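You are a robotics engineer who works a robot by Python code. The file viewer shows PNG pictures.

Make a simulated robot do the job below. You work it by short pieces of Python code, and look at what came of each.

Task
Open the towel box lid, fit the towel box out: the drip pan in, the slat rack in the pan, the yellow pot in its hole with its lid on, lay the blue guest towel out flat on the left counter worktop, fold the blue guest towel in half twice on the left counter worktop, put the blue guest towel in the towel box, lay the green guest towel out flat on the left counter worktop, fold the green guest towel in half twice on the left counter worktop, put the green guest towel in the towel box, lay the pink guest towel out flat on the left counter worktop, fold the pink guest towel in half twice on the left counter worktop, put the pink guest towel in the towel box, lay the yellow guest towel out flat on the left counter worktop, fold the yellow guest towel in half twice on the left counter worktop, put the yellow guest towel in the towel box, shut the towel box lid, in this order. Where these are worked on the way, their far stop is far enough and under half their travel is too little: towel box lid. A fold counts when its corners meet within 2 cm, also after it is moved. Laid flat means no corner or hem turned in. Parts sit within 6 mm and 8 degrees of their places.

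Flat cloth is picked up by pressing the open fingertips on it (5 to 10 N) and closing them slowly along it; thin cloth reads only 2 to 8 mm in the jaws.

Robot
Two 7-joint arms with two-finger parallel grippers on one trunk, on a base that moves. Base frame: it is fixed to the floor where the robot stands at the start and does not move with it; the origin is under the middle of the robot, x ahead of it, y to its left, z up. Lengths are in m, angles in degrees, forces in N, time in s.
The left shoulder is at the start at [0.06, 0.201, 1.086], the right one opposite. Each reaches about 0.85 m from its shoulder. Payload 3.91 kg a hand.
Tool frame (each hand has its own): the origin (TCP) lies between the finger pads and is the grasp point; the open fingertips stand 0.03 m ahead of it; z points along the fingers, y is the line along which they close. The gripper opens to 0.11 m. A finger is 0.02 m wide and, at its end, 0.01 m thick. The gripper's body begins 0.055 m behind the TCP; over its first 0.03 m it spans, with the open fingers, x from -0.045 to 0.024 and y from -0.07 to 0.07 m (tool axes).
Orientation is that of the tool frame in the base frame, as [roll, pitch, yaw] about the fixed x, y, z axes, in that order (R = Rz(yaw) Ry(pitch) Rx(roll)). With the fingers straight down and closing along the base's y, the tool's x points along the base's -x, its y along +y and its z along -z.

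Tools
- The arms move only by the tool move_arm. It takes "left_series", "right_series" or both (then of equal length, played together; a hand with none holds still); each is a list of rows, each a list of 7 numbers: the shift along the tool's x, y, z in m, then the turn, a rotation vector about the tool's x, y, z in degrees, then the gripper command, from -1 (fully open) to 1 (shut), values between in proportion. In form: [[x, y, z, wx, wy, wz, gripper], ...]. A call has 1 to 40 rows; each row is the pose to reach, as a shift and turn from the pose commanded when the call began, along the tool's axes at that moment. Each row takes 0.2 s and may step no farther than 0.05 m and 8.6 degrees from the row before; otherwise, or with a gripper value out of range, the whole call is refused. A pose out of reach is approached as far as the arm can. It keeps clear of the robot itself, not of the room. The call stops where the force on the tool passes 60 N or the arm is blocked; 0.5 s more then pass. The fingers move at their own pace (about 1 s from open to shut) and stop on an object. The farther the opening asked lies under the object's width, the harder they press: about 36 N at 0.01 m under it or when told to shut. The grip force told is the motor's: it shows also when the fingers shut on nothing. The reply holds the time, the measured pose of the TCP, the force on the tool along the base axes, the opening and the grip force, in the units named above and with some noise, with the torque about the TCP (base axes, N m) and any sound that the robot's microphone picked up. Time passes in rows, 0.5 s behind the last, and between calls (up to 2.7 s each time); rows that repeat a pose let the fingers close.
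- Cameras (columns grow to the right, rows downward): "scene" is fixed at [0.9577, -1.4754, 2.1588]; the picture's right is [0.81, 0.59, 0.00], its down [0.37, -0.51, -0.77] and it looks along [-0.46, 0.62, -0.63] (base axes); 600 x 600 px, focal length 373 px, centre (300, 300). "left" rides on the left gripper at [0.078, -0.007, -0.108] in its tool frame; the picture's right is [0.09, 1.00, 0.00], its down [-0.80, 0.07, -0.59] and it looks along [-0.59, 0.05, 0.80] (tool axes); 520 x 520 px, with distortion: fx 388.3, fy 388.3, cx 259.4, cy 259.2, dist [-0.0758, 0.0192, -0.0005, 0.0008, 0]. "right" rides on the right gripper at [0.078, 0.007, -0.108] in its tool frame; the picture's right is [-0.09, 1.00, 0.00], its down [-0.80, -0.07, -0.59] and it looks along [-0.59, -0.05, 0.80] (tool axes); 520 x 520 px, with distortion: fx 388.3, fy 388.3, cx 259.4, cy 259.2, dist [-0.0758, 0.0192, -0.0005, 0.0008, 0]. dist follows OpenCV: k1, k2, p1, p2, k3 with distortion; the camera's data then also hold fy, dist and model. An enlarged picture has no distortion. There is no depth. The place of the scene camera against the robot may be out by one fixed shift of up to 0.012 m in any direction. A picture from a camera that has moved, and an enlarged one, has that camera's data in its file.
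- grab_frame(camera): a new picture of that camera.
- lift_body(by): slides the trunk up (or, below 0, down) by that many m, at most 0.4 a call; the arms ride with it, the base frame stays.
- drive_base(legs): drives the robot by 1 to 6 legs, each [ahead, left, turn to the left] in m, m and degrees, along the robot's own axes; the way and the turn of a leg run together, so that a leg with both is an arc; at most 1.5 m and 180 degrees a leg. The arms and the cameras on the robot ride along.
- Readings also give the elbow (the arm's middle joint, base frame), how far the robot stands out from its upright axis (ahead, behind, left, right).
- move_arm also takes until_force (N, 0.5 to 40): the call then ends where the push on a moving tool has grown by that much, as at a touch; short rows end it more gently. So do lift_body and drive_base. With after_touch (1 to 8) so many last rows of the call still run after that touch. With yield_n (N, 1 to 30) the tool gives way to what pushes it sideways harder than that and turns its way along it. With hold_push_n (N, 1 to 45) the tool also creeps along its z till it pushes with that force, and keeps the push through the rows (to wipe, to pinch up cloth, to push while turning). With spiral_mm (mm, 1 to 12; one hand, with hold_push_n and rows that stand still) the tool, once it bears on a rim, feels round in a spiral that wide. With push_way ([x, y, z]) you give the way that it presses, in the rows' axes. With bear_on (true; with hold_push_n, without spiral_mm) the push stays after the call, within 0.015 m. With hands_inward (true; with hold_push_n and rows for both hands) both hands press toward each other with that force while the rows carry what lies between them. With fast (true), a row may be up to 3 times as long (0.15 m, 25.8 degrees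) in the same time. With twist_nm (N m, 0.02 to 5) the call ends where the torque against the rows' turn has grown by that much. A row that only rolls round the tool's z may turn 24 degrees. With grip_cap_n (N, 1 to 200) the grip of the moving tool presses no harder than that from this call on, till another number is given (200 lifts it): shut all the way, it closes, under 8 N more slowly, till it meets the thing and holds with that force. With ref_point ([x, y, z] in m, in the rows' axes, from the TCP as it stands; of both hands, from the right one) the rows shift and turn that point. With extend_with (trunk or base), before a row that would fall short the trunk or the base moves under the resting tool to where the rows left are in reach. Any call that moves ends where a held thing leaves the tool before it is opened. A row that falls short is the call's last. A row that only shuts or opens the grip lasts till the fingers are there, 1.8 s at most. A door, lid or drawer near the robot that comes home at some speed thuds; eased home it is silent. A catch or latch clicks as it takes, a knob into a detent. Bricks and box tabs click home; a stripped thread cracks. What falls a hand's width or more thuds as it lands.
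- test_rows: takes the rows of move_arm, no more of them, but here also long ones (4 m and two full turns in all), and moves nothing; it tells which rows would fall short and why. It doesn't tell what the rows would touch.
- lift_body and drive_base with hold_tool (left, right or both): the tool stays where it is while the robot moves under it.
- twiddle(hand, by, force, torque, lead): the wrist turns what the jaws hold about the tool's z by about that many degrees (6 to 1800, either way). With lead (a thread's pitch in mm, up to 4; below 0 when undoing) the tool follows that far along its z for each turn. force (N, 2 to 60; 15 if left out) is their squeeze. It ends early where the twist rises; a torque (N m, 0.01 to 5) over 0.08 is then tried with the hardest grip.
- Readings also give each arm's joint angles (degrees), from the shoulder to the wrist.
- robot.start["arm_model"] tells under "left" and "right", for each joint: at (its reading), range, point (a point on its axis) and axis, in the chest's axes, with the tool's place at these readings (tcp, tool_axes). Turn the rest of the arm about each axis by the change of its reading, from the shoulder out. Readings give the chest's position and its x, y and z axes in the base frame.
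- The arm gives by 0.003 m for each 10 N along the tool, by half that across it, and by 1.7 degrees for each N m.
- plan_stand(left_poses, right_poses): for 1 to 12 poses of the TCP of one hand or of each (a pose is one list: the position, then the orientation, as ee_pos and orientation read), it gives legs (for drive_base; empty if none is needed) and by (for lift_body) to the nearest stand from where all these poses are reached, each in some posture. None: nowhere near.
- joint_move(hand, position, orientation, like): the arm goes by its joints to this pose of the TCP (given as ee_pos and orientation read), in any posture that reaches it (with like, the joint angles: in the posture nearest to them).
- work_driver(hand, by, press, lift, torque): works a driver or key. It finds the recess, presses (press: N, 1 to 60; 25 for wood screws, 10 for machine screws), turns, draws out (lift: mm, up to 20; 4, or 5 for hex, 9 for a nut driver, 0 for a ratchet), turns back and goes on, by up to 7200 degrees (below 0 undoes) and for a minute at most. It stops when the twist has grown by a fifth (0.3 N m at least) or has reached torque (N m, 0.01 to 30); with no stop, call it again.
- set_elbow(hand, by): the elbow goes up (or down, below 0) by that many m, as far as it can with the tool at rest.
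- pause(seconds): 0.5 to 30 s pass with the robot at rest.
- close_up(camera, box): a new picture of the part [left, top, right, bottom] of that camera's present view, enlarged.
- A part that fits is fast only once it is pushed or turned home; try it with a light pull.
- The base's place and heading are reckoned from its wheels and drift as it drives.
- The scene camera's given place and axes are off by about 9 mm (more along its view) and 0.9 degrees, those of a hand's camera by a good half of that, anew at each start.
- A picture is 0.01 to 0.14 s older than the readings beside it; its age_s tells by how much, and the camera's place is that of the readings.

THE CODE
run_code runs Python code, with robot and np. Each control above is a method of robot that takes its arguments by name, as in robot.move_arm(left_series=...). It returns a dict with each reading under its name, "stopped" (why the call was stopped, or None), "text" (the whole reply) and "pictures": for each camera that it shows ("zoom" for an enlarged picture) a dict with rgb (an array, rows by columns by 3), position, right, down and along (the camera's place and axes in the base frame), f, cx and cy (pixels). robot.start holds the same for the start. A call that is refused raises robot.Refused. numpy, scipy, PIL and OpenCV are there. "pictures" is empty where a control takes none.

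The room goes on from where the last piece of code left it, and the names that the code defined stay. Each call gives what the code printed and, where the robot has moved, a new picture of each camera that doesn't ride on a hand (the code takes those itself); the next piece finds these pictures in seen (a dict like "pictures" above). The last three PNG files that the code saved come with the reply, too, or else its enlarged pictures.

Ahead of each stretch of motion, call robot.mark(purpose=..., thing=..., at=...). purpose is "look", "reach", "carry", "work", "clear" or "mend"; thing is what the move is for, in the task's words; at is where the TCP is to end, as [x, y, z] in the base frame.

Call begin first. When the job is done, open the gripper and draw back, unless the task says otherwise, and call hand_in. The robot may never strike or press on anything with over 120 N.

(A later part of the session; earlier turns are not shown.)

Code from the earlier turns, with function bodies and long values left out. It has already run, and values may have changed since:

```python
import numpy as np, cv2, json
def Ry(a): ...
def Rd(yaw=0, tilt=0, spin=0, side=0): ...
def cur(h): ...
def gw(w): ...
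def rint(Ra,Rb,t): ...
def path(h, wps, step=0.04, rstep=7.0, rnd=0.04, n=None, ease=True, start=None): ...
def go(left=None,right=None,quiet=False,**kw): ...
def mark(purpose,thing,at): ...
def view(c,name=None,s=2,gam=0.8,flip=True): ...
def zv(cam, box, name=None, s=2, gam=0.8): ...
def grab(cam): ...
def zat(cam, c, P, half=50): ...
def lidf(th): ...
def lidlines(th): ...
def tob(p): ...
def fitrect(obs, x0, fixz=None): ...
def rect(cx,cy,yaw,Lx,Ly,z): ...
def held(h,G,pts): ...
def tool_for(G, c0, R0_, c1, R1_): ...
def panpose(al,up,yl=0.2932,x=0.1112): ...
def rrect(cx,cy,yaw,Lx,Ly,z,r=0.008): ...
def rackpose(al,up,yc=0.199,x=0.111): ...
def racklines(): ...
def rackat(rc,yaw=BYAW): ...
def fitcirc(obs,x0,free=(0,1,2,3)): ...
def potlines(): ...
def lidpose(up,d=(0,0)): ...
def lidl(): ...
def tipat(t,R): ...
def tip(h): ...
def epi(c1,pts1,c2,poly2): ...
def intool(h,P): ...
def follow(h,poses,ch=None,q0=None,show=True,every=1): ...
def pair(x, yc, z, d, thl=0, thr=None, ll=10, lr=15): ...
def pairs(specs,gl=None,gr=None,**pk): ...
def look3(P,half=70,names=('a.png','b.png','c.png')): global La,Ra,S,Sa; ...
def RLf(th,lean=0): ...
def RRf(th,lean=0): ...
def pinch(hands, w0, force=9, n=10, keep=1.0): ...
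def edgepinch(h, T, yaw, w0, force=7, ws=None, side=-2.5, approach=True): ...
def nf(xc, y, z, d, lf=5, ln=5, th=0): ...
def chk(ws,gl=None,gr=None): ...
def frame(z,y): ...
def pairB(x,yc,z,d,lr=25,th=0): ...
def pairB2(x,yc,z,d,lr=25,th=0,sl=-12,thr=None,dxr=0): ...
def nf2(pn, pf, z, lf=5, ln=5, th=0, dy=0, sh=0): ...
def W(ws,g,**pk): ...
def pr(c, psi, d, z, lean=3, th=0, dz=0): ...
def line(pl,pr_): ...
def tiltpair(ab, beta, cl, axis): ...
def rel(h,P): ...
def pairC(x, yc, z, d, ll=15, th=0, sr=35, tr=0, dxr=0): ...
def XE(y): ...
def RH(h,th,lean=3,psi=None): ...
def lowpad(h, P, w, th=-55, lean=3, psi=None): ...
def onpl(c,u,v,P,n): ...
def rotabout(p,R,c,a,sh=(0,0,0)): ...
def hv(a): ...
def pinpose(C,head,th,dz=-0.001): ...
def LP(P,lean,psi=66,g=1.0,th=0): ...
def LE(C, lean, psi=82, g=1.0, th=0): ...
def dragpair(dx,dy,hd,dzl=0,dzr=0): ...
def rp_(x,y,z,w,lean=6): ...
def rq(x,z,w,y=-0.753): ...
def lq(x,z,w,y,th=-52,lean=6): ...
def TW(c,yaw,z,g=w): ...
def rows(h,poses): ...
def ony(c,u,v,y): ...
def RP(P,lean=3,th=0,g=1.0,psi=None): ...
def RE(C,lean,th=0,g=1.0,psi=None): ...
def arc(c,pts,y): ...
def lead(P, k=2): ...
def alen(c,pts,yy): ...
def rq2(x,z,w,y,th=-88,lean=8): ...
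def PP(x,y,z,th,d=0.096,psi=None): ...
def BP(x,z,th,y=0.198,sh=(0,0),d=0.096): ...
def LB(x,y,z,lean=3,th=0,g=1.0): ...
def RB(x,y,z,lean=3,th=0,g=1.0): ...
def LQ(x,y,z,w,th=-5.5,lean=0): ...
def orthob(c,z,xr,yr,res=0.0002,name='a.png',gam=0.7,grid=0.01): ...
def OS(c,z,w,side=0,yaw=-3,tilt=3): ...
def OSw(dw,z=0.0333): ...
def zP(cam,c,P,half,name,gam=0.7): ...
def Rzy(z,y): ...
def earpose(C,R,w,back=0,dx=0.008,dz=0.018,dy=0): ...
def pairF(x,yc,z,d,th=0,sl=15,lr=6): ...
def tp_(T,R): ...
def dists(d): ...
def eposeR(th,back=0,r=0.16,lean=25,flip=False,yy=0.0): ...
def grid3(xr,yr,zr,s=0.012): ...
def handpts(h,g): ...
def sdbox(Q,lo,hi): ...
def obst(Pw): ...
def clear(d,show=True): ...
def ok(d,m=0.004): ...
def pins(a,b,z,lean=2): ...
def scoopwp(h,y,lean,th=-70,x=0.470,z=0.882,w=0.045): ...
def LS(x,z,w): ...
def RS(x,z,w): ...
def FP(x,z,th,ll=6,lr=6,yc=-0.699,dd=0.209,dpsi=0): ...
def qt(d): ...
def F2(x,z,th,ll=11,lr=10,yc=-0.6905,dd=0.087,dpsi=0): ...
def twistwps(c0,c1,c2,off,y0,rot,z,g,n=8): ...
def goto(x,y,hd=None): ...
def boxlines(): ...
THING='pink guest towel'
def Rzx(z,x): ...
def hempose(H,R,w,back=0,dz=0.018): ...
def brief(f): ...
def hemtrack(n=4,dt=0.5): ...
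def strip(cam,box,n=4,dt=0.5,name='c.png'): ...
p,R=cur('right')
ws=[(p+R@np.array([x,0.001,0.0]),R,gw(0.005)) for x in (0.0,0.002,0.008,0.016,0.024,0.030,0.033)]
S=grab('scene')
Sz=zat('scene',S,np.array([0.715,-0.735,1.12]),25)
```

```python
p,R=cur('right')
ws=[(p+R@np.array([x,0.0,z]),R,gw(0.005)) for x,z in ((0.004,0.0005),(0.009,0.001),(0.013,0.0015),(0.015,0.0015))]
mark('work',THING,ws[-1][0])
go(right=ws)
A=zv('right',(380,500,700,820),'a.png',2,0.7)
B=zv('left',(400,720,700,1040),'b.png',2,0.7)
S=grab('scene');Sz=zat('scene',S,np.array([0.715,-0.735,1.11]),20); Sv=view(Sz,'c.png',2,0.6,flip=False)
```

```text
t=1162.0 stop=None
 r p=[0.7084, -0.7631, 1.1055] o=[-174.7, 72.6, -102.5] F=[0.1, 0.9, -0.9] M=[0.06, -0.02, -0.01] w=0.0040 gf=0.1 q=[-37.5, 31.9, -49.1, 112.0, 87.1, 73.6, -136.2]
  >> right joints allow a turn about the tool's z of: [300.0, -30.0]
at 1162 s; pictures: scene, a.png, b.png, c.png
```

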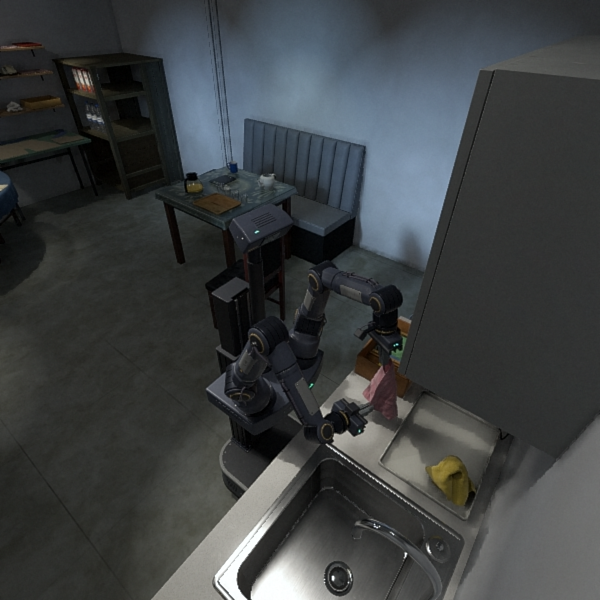

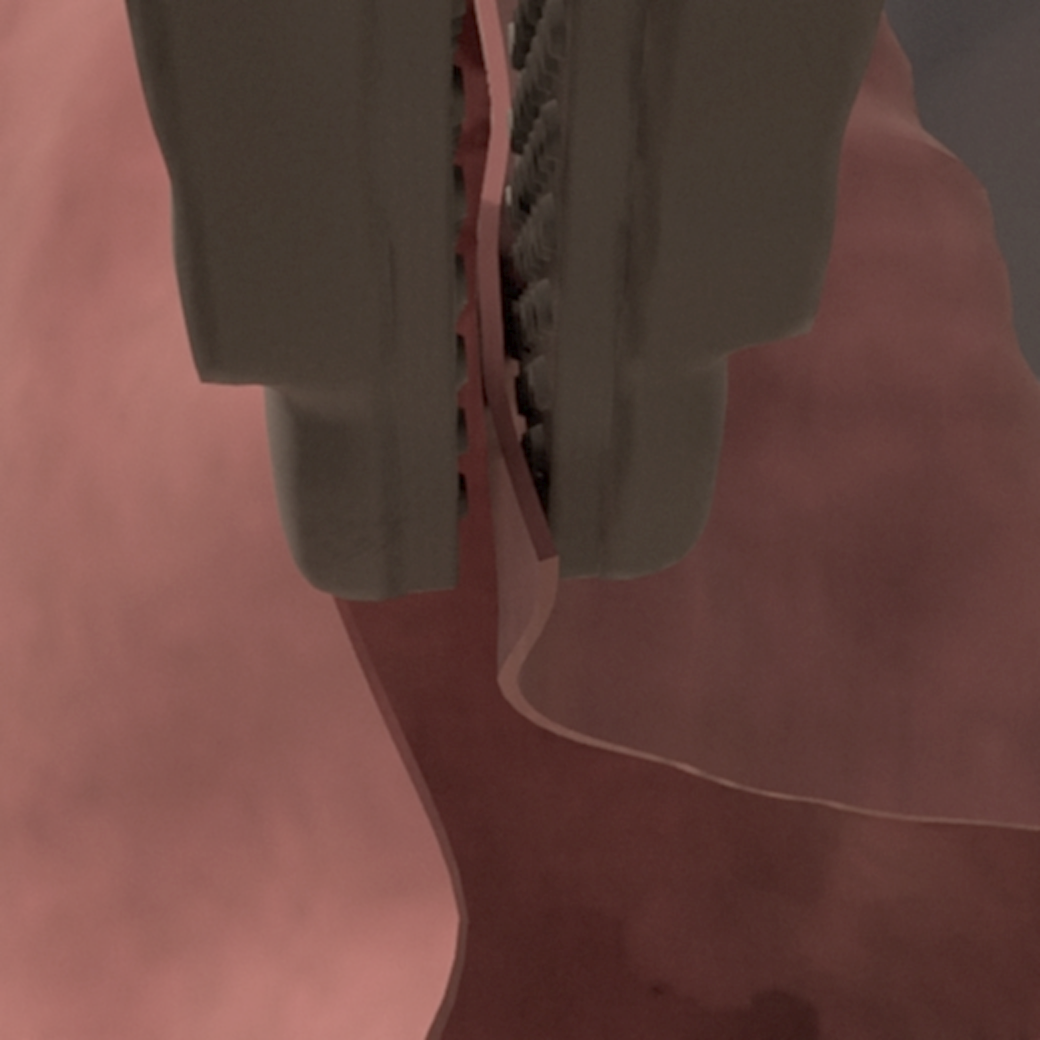

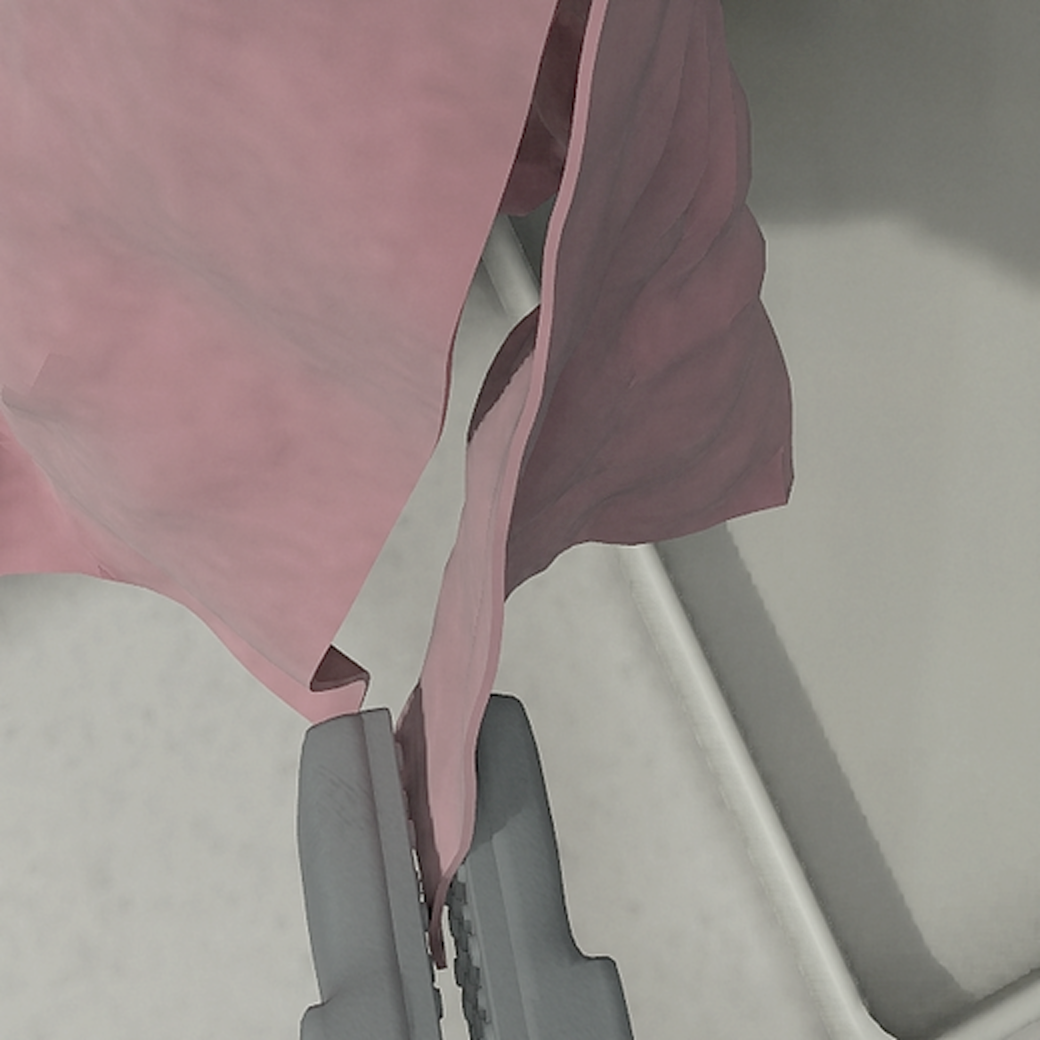

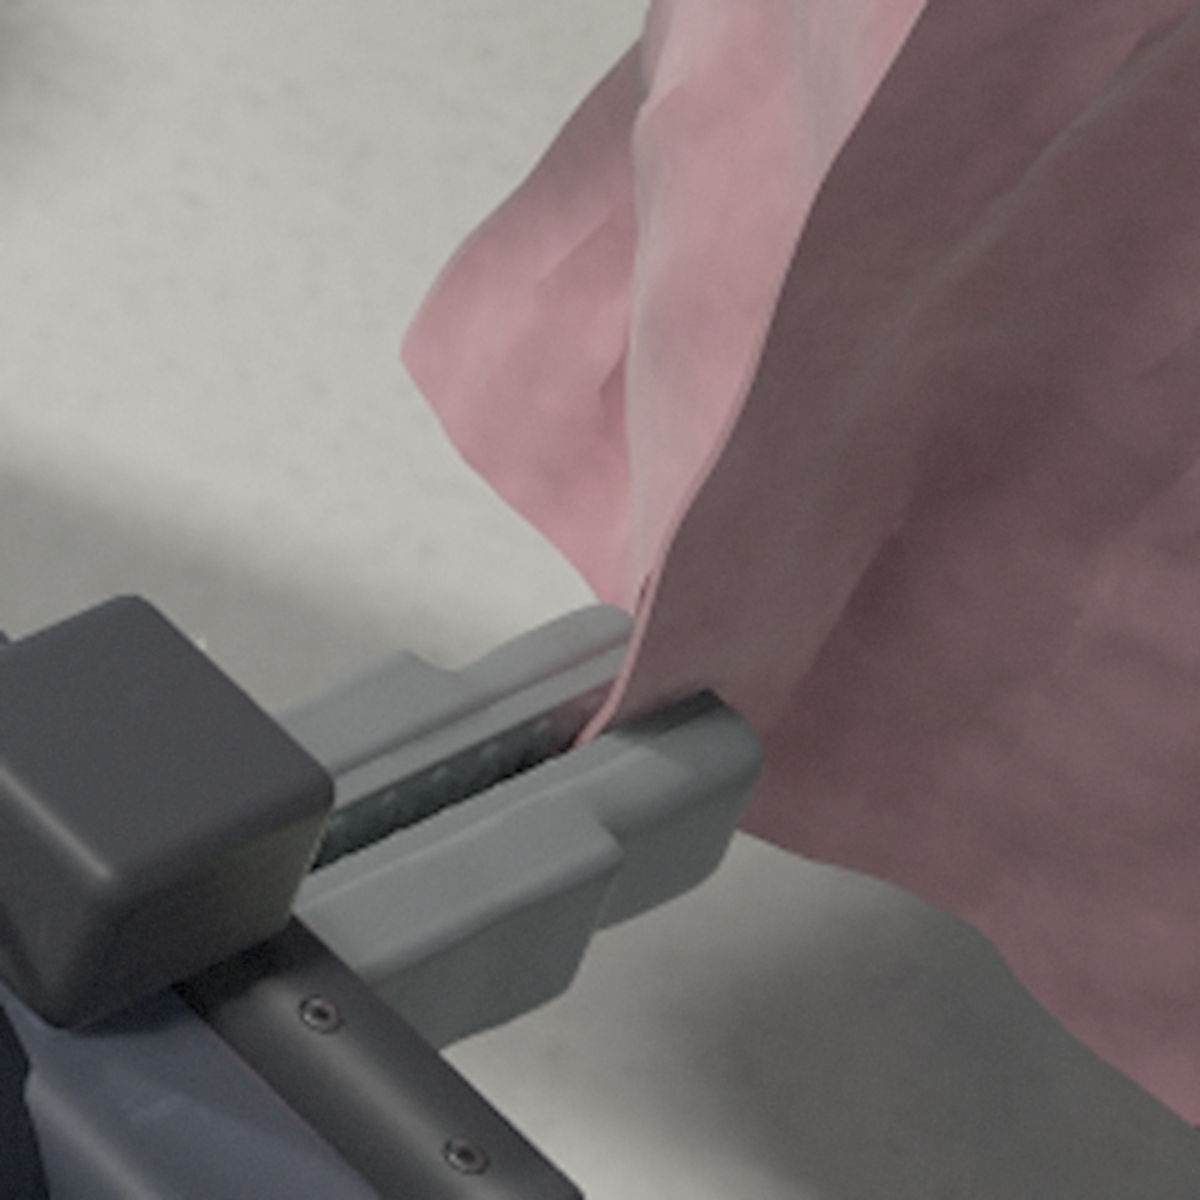

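```python
p,R=cur('right')
mark('reach',THING,p)
go(right=[(p,R,1.0)]*2)
pl,Rl=cur('left')
end=FP(0.485,1.165,-8,yc=-0.698,dd=0.198)
print(end)
RRe=end[1][1]; RLe=end[0][1]
def mk(TL,yaw,lean,TR,s):
    RL=Ry(lean)@Rd(yaw,0); RR=rint(R,RRe,s)
    return ((tipat(TL,RL),RL),(tipat(TR,RR),RR))
ws=[mk([0.675,-0.678,1.27],22,-8,[0.67,-0.757,1.128],0.24),
    mk([0.605,-0.638,1.24],-22,-8,[0.595,-0.782,1.16],0.55),
    mk([0.535,-0.612,1.195],-62,-8,[0.525,-0.793,1.168],0.84),
    end]
d=W(ws,1.0)
def exd(d):
    o=[]
    for a,b in zip(d['left'],d['right']):
        EL=a[0]+a[1]@np.array([-0.01,0,0.015]); ER=b[0]+b[1]@np.array([-0.01,0,0.015])
        o.append(int(round(1000*np.linalg.norm(EL-ER))))
    return o
print(len(d['left']),exd(d)); print(ok(d))
```

```text
t=1163.5 stop=None
 r p=[0.7085, -0.7633, 1.1054] o=[-174.9, 72.6, -102.6] F=[0.1, 0.9, -0.7] M=[0.03, -0.01, 0.0] w=0.0018 gf=36.1 q=[-37.5, 32.0, -49.1, 112.0, 87.1, 73.7, -136.2]
  >> right joints allow a turn about the tool's z of: [300.0, -30.0]
((array([ 0.4849, -0.5932,  1.1945]), array([[ 0.0536,  0.9895,  0.1342],
       [ 0.9932, -0.0389, -0.1099],
       [-0.1035,  0.1392, -0.9848]])), (array([ 0.4768, -0.7973,  1.1945]), array([[-0.0245, -0.9895,  0.1424],
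       [-0.9943,  0.0389,  0.099 ],
       [-0.1035, -0.1392, -0.9848]])))
23 [185, 181, 177, 173, 169, 166, 163, 161, 160, 159, 159, 159, 160, 161, 162, 163, 166, 168, 171, 174, 178, 180, 181]
clearance mm: all over 25
every row is in reach
True
at 1164 s; pictures: scene
```

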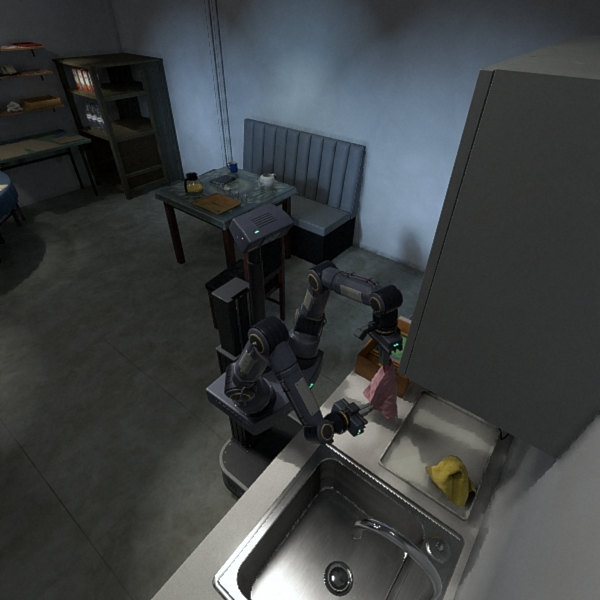

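```python
mark('carry',THING,end[0][0])
go(**d)
robot.pause(seconds=1.0)
look3(np.array([0.49,-0.70,1.06]),60)
```

```text
t=1169.3 stop=None
 l p=[0.4851, -0.5925, 1.1938] o=[171.8, 6.0, 87.0] F=[0.1, 0.4, 0.7] M=[-0.05, 0.03, 0.05] w=0.0018 gf=35.8 q=[-77.5, -15.5, -22.9, 115.0, -20.6, 86.6, -33.6]
 r p=[0.4771, -0.7977, 1.1944] o=[-172.0, 6.0, -91.5] F=[0.4, 0.6, -0.3] M=[-0.07, 0.08, -0.06] w=0.0018 gf=35.5 q=[-82.9, -11.9, -26.0, 113.8, -19.5, 85.0, -30.8]
  >> left joints allow a turn about the tool's z of: [160.0, -220.0] | right joints allow a turn about the tool's z of: [210.0, -160.0]
at 1170 s; pictures: scene, a.png, b.png, c.png
```

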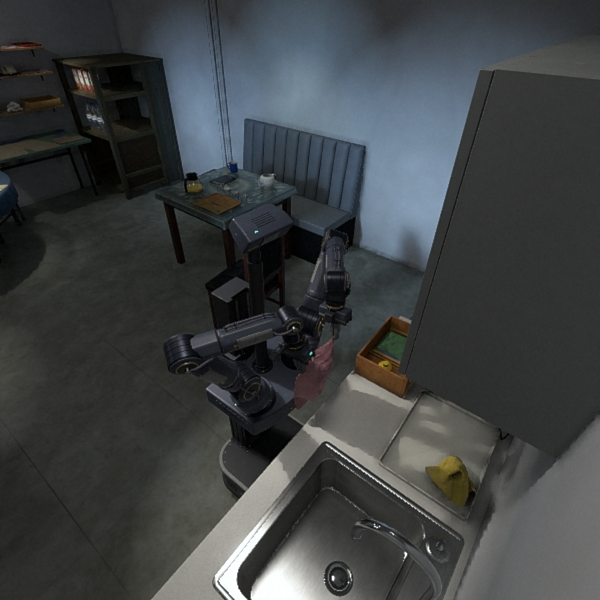

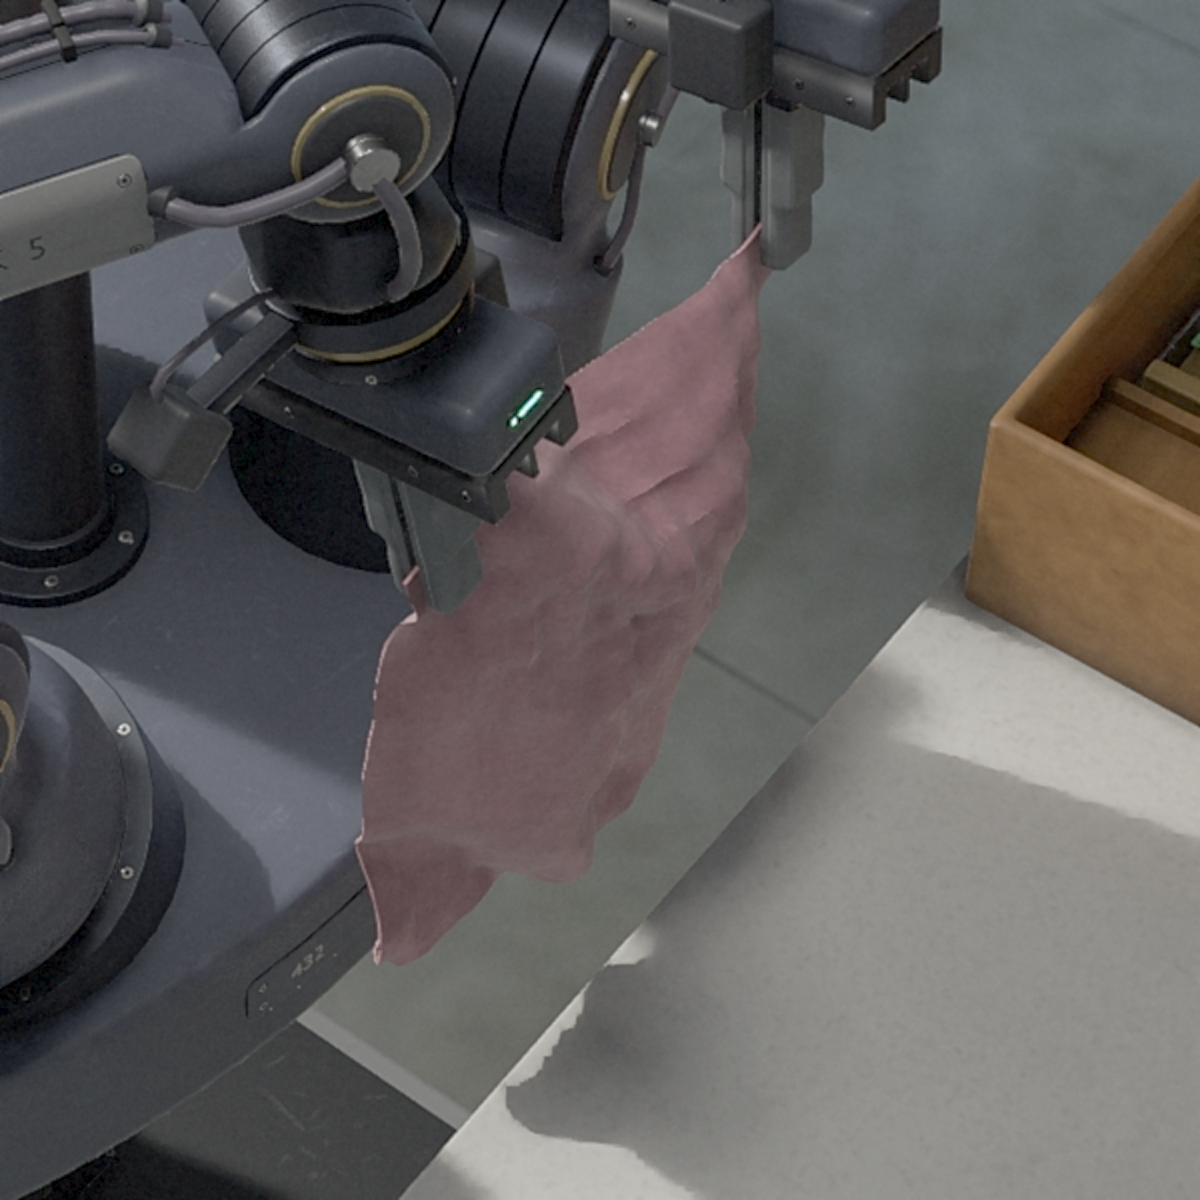

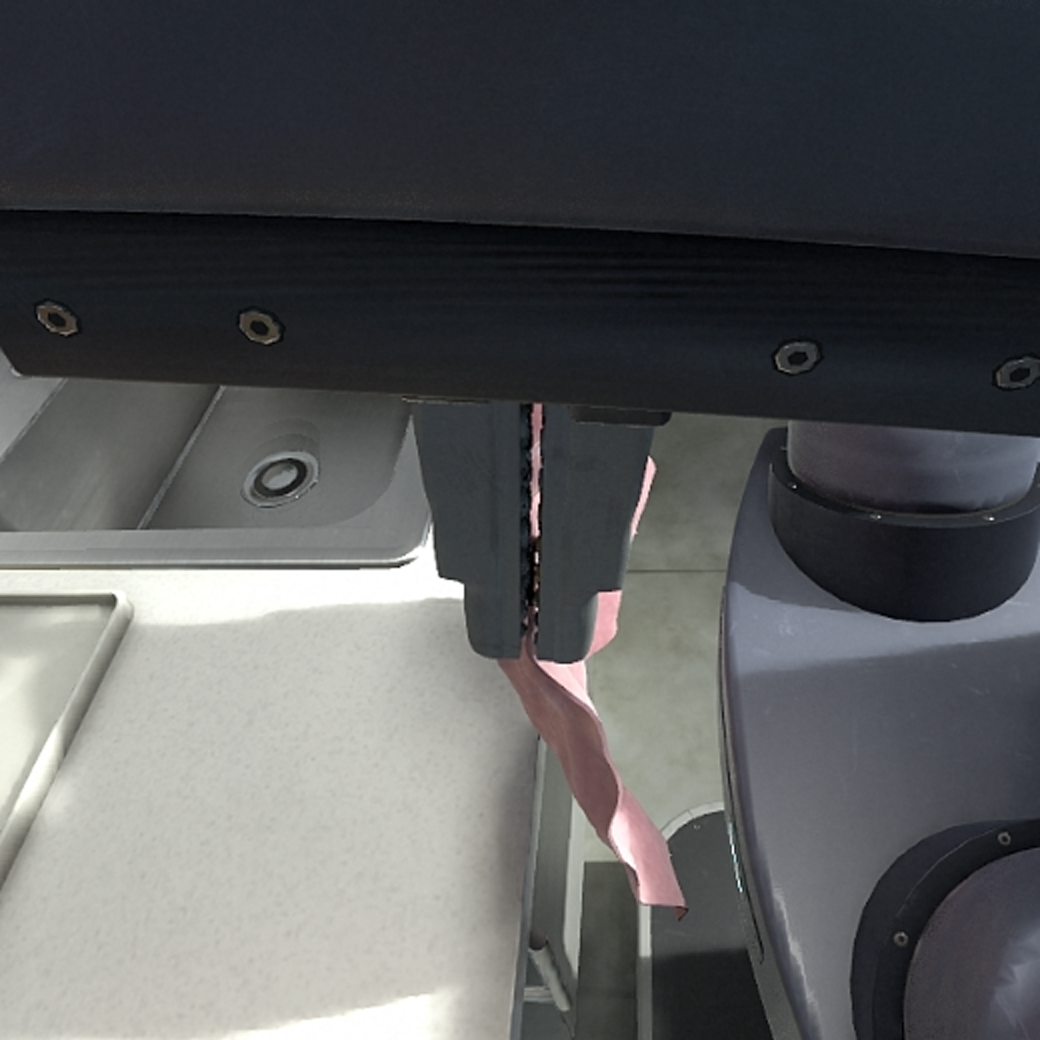

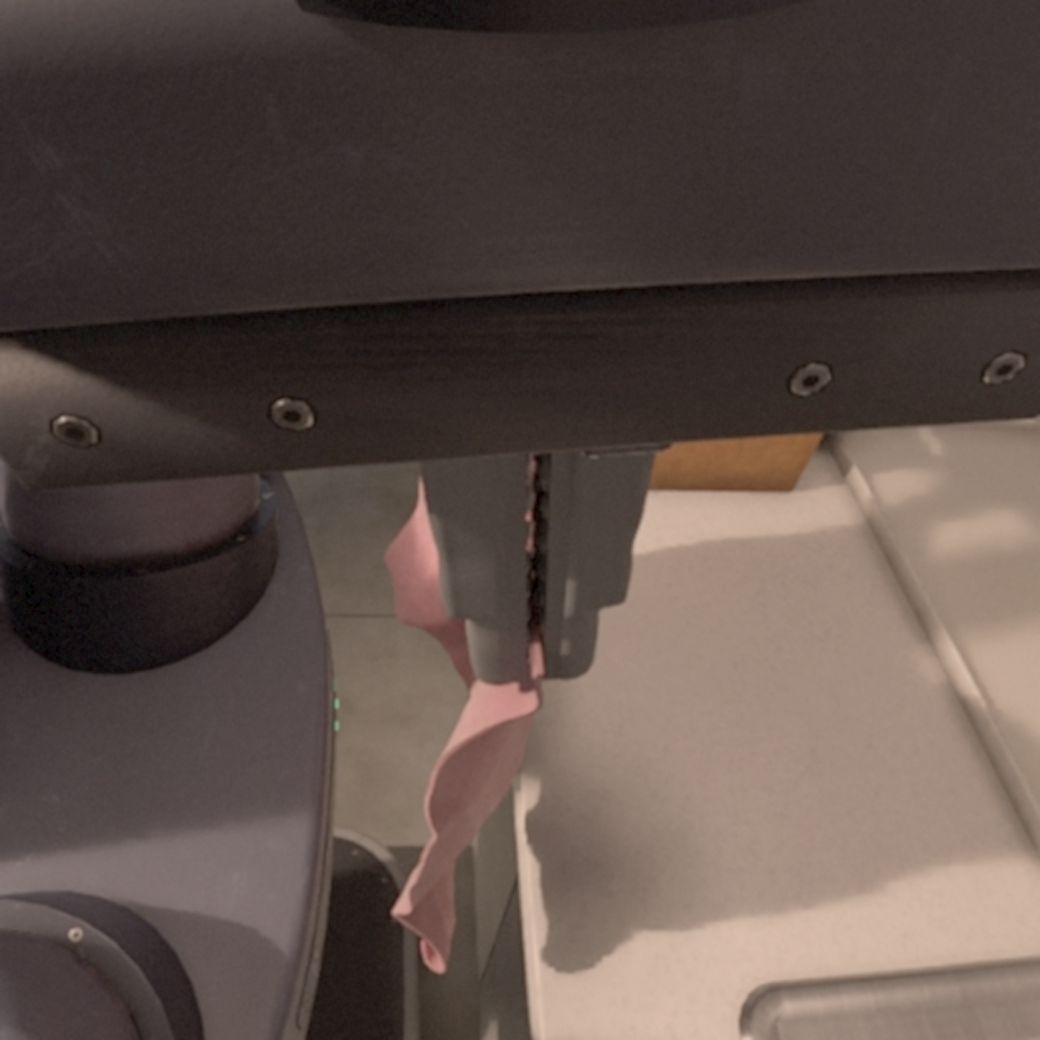

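```python
ws=[FP(0.497,1.09,0,yc=-0.698,dd=0.206),FP(0.55,1.045,8,yc=-0.698,dd=0.208),FP(0.62,1.0,15,yc=-0.698,dd=0.208),FP(0.70,0.955,22,yc=-0.698,dd=0.208),FP(0.771,0.919,25,yc=-0.698,dd=0.208)]
d=W(ws,1.0,step=0.028)
print(len(d['left']),exd(d)); 
if ok(d):
    mark('carry',THING,ws[-1][0][0])
    go(**d)
    look3(np.array([0.66,-0.70,0.92]),55)
```

```text
17 [183, 186, 188, 190, 190, 191, 191, 191, 191, 191, 191, 191, 191, 191, 191, 191, 191]
clearance mm: l body-lid -5 (row 13), l fingers-counter 6 (row 16), l fingers-tray 13 (row 16), r fingers-counter 6 (row 16), r fingers-tray 13 (row 16)
every row is in reach
at 1170 s; pictures: scene
```

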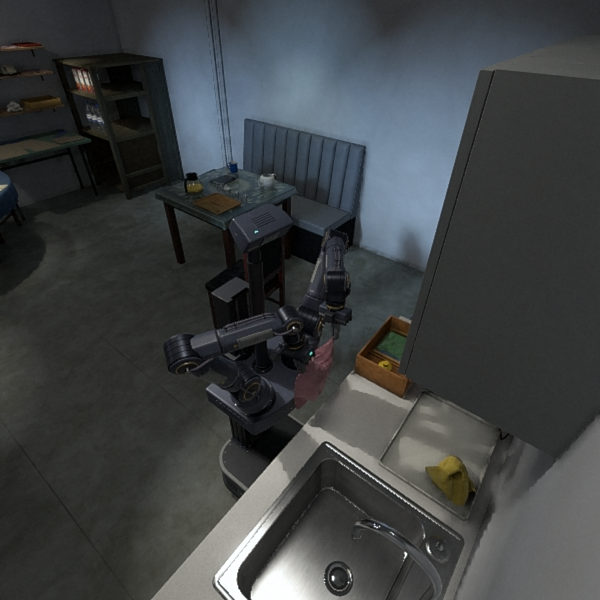

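```python
for ll in (-4,-8,-12):
    ws=[FP(0.497,1.09,0,ll=5,yc=-0.698,dd=0.206),FP(0.55,1.045,8,ll=2,yc=-0.698,dd=0.208),FP(0.62,1.0,15,ll=ll*0.5,yc=-0.698,dd=0.209),FP(0.70,0.955,22,ll=ll,yc=-0.698,dd=0.21),FP(0.771,0.919,25,ll=ll,yc=-0.698,dd=0.21)]
    d=W(ws,1.0,step=0.028)
    print(ll,exd(d)[-3:],ok(d))
```

```text
clearance mm: l body-lid 5 (row 13), l fingers-counter 7 (row 16), l fingers-tray 13 (row 16), r fingers-counter 6 (row 16), r fingers-tray 13 (row 16)
every row is in reach
-4 [191, 191, 191] True
clearance mm: l body-lid 16 (row 12), l fingers-counter 6 (row 16), l fingers-tray 13 (row 16), r fingers-counter 6 (row 16), r fingers-tray 13 (row 16)
every row is in reach
-8 [190, 190, 190] True
clearance mm: l fingers-counter 5 (row 16), l fingers-tray 13 (row 16), r fingers-counter 6 (row 16), r fingers-tray 13 (row 16)
every row is in reach
-12 [189, 189, 189] True
at 1170 s; pictures: scene
```

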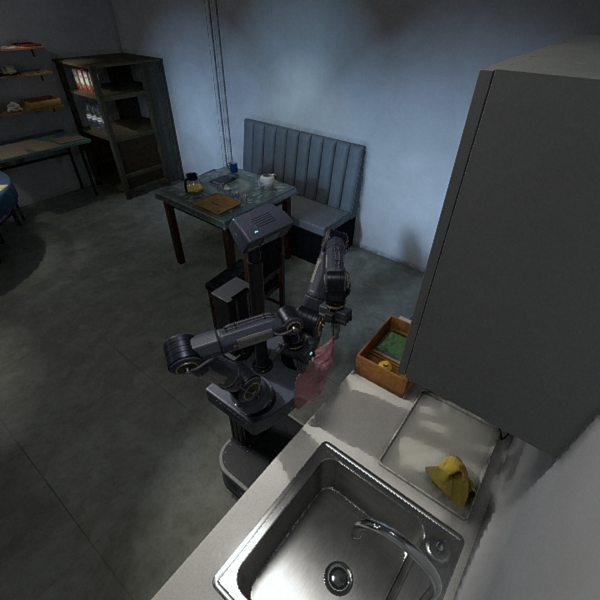

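```python
ll=-10
ws=[FP(0.497,1.09,0,ll=5,yc=-0.698,dd=0.206),FP(0.55,1.045,8,ll=2,yc=-0.698,dd=0.208),FP(0.62,1.0,15,ll=ll*0.5,yc=-0.698,dd=0.209),FP(0.70,0.955,22,ll=ll,yc=-0.698,dd=0.21),FP(0.771,0.919,25,ll=ll,yc=-0.698,dd=0.211)]
d=W(ws,1.0,step=0.028)
if ok(d):
    mark('carry',THING,ws[-1][0][0])
    go(**d)
    look3(np.array([0.66,-0.70,0.92]),55)
```

```text
clearance mm: l body-lid 22 (row 12), l fingers-counter 6 (row 16), l fingers-tray 13 (row 16), r fingers-counter 6 (row 16), r fingers-tray 13 (row 16)
every row is in reach
t=1174.2 stop=None
 l p=[0.7883, -0.6069, 0.9453] o=[-154.7, -9.0, 83.5] F=[-0.3, 0.0, 0.5] M=[-0.02, -0.13, 0.0] w=0.0018 gf=35.7 q=[-26.9, 68.3, -33.2, 53.7, 5.0, 92.5, -84.1]
 r p=[0.7799, -0.8153, 0.9454] o=[154.8, 5.6, -94.7] F=[-0.2, 1.0, 0.1] M=[-0.14, -0.07, 0.07] w=0.0018 gf=36.1 q=[-23.6, 65.4, -32.9, 56.4, 18.1, 90.1, -87.2]
  >> left joints allow a turn about the tool's z of: [100.0, -280.0] | right joints allow a turn about the tool's z of: [280.0, -100.0]
at 1174 s; pictures: scene, a.png, b.png, c.png
```

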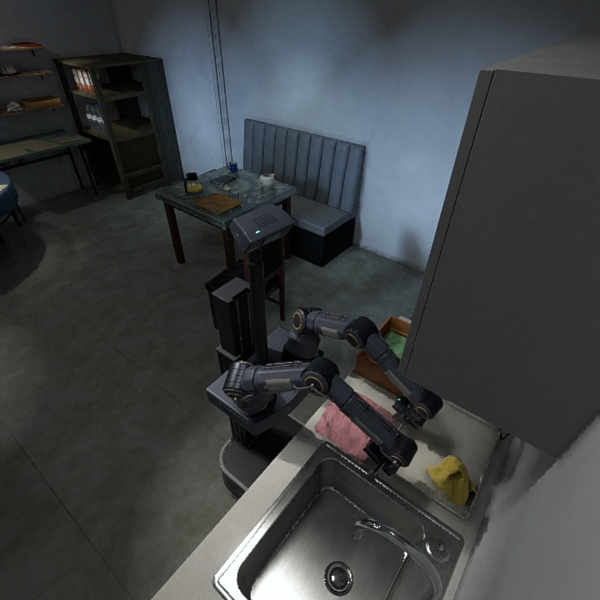

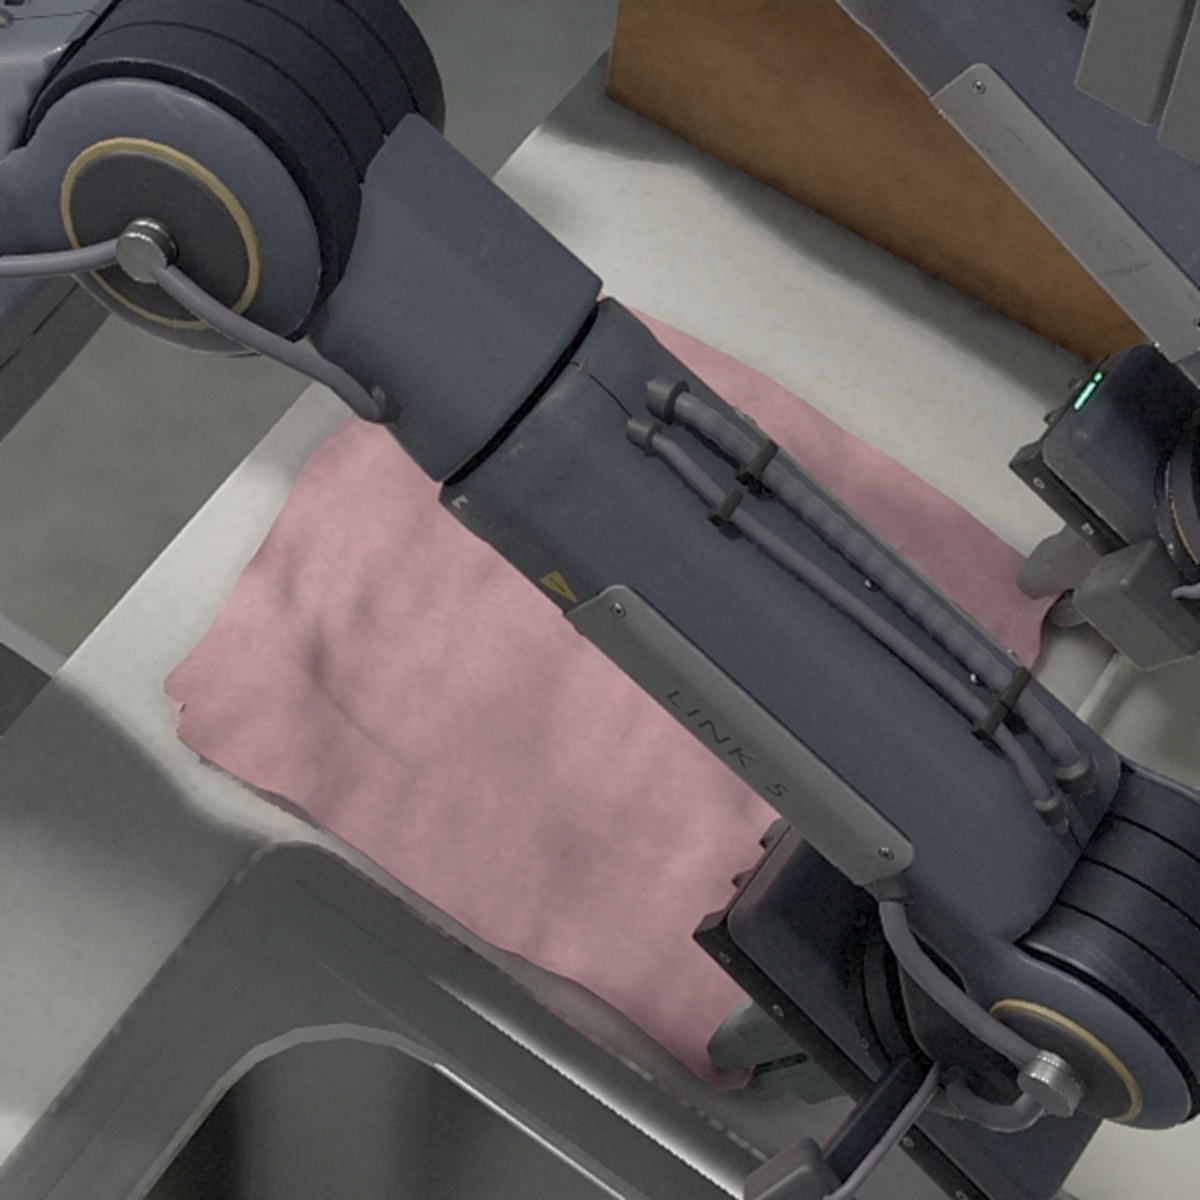

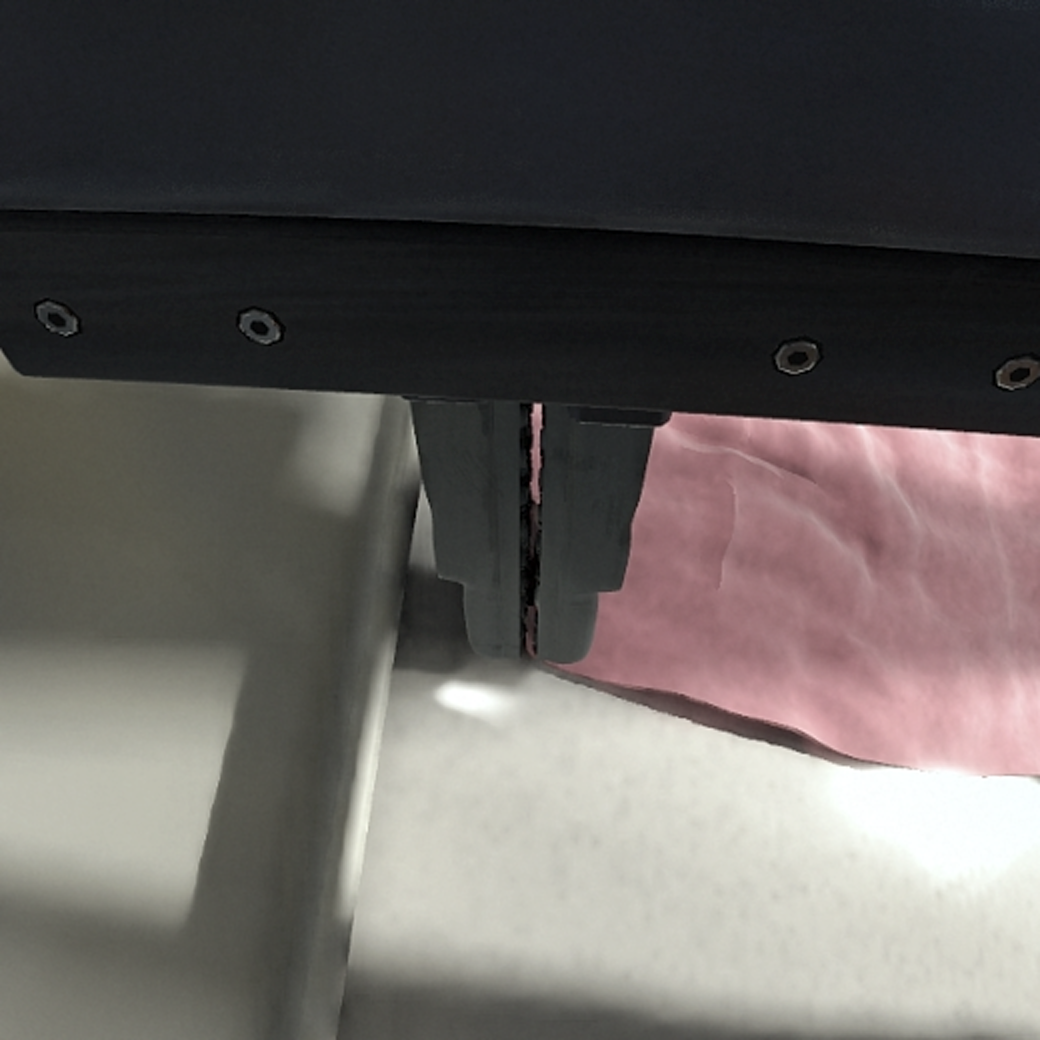

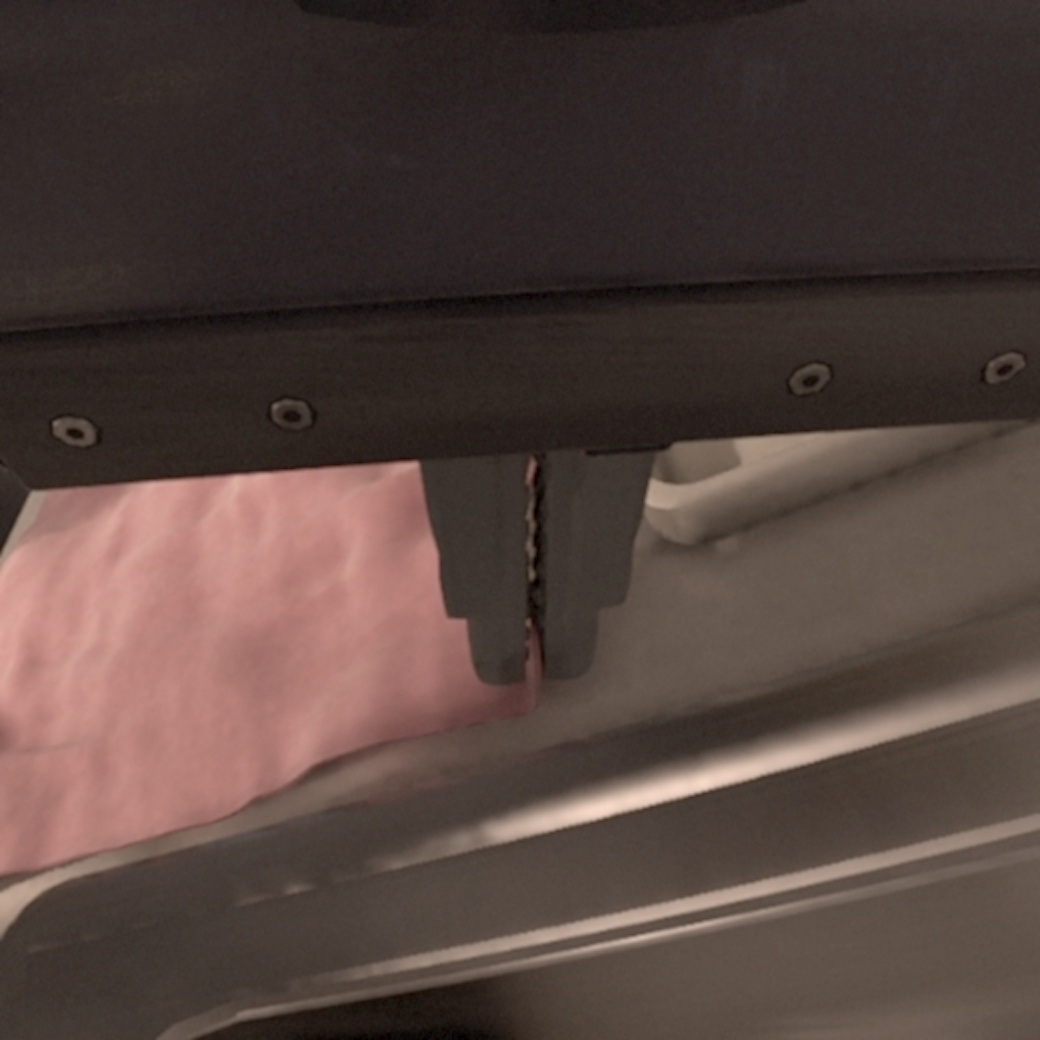

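```python
a=FP(0.771,0.9215,25,ll=-10,yc=-0.698,dd=0.211)
g=gw(0.026)
d0={'left':[(a[0][0],a[0][1],g)]*4,'right':[(a[1][0],a[1][1],g)]*4}
ws=[FP(0.779,0.945,22,ll=-10,yc=-0.698,dd=0.211),FP(0.772,0.985,10,ll=-10,yc=-0.698,dd=0.20),FP(0.755,1.015,0,ll=-8,lr=3,yc=-0.698,dd=0.19)]
PL=path('left',[(w[0][0],w[0][1],g) for w in ws],step=0.025,start=d0['left'][-1][:2]+(g,)) if False else None
mark('clear',THING,ws[-1][0][0])
print(ok(d0))
go(**d0)
d=W(ws,g,step=0.025)
if ok(d):
    go(**d)
    look3(np.array([0.66,-0.70,0.92]),55)
```

```text
clearance mm: l fingers-counter 3 (row 0), l fingers-tray 1 (row 0), r fingers-counter 3 (row 0), r fingers-tray 4 (row 0)
every row is in reach
True
t=1175.2 stop=None
 l p=[0.7887, -0.6068, 0.948] o=[-154.7, -9.0, 83.5] F=[-0.1, 0.0, 2.0] M=[0.01, -0.06, 0.01] w=0.0256 gf=0.2 q=[-26.9, 68.2, -33.2, 53.4, 4.9, 93.0, -84.1]
 r p=[0.7797, -0.8158, 0.9486] o=[154.8, 5.6, -94.7] F=[-0.1, 1.0, 0.0] M=[-0.13, 0.0, 0.06] w=0.0259 gf=0.0 q=[-23.6, 65.1, -32.9, 56.3, 18.0, 90.5, -87.2]
  >> left joints allow a turn about the tool's z of: [100.0, -280.0] | right joints allow a turn about the tool's z of: [280.0, -100.0]
clearance mm: l fingers-counter 16 (row 0), l fingers-tray 9 (row 0), r fingers-counter 17 (row 0), r fingers-tray 9 (row 0)
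every row is in reach
t=1177.5 stop=None
 l p=[0.7587, -0.615, 1.0449] o=[-179.6, -8.1, 87.6] F=[0.3, 0.3, 0.3] M=[-0.05, 0.04, 0.01] w=0.0259 gf=0.0 q=[-45.7, 45.4, -40.7, 80.3, 0.3, 69.2, -77.6]
 r p=[0.751, -0.8022, 1.0447] o=[179.8, 3.1, -92.0] F=[0.0, 0.7, 0.1] M=[-0.11, 0.01, -0.01] w=0.0259 gf=0.0 q=[-44.4, 43.5, -41.5, 81.9, 11.5, 66.7, -84.3]
  >> left joints allow a turn about the tool's z of: [110.0, -290.0] | right joints allow a turn about the tool's z of: [290.0, -110.0]
at 1178 s; pictures: scene, a.png, b.png, c.png
```

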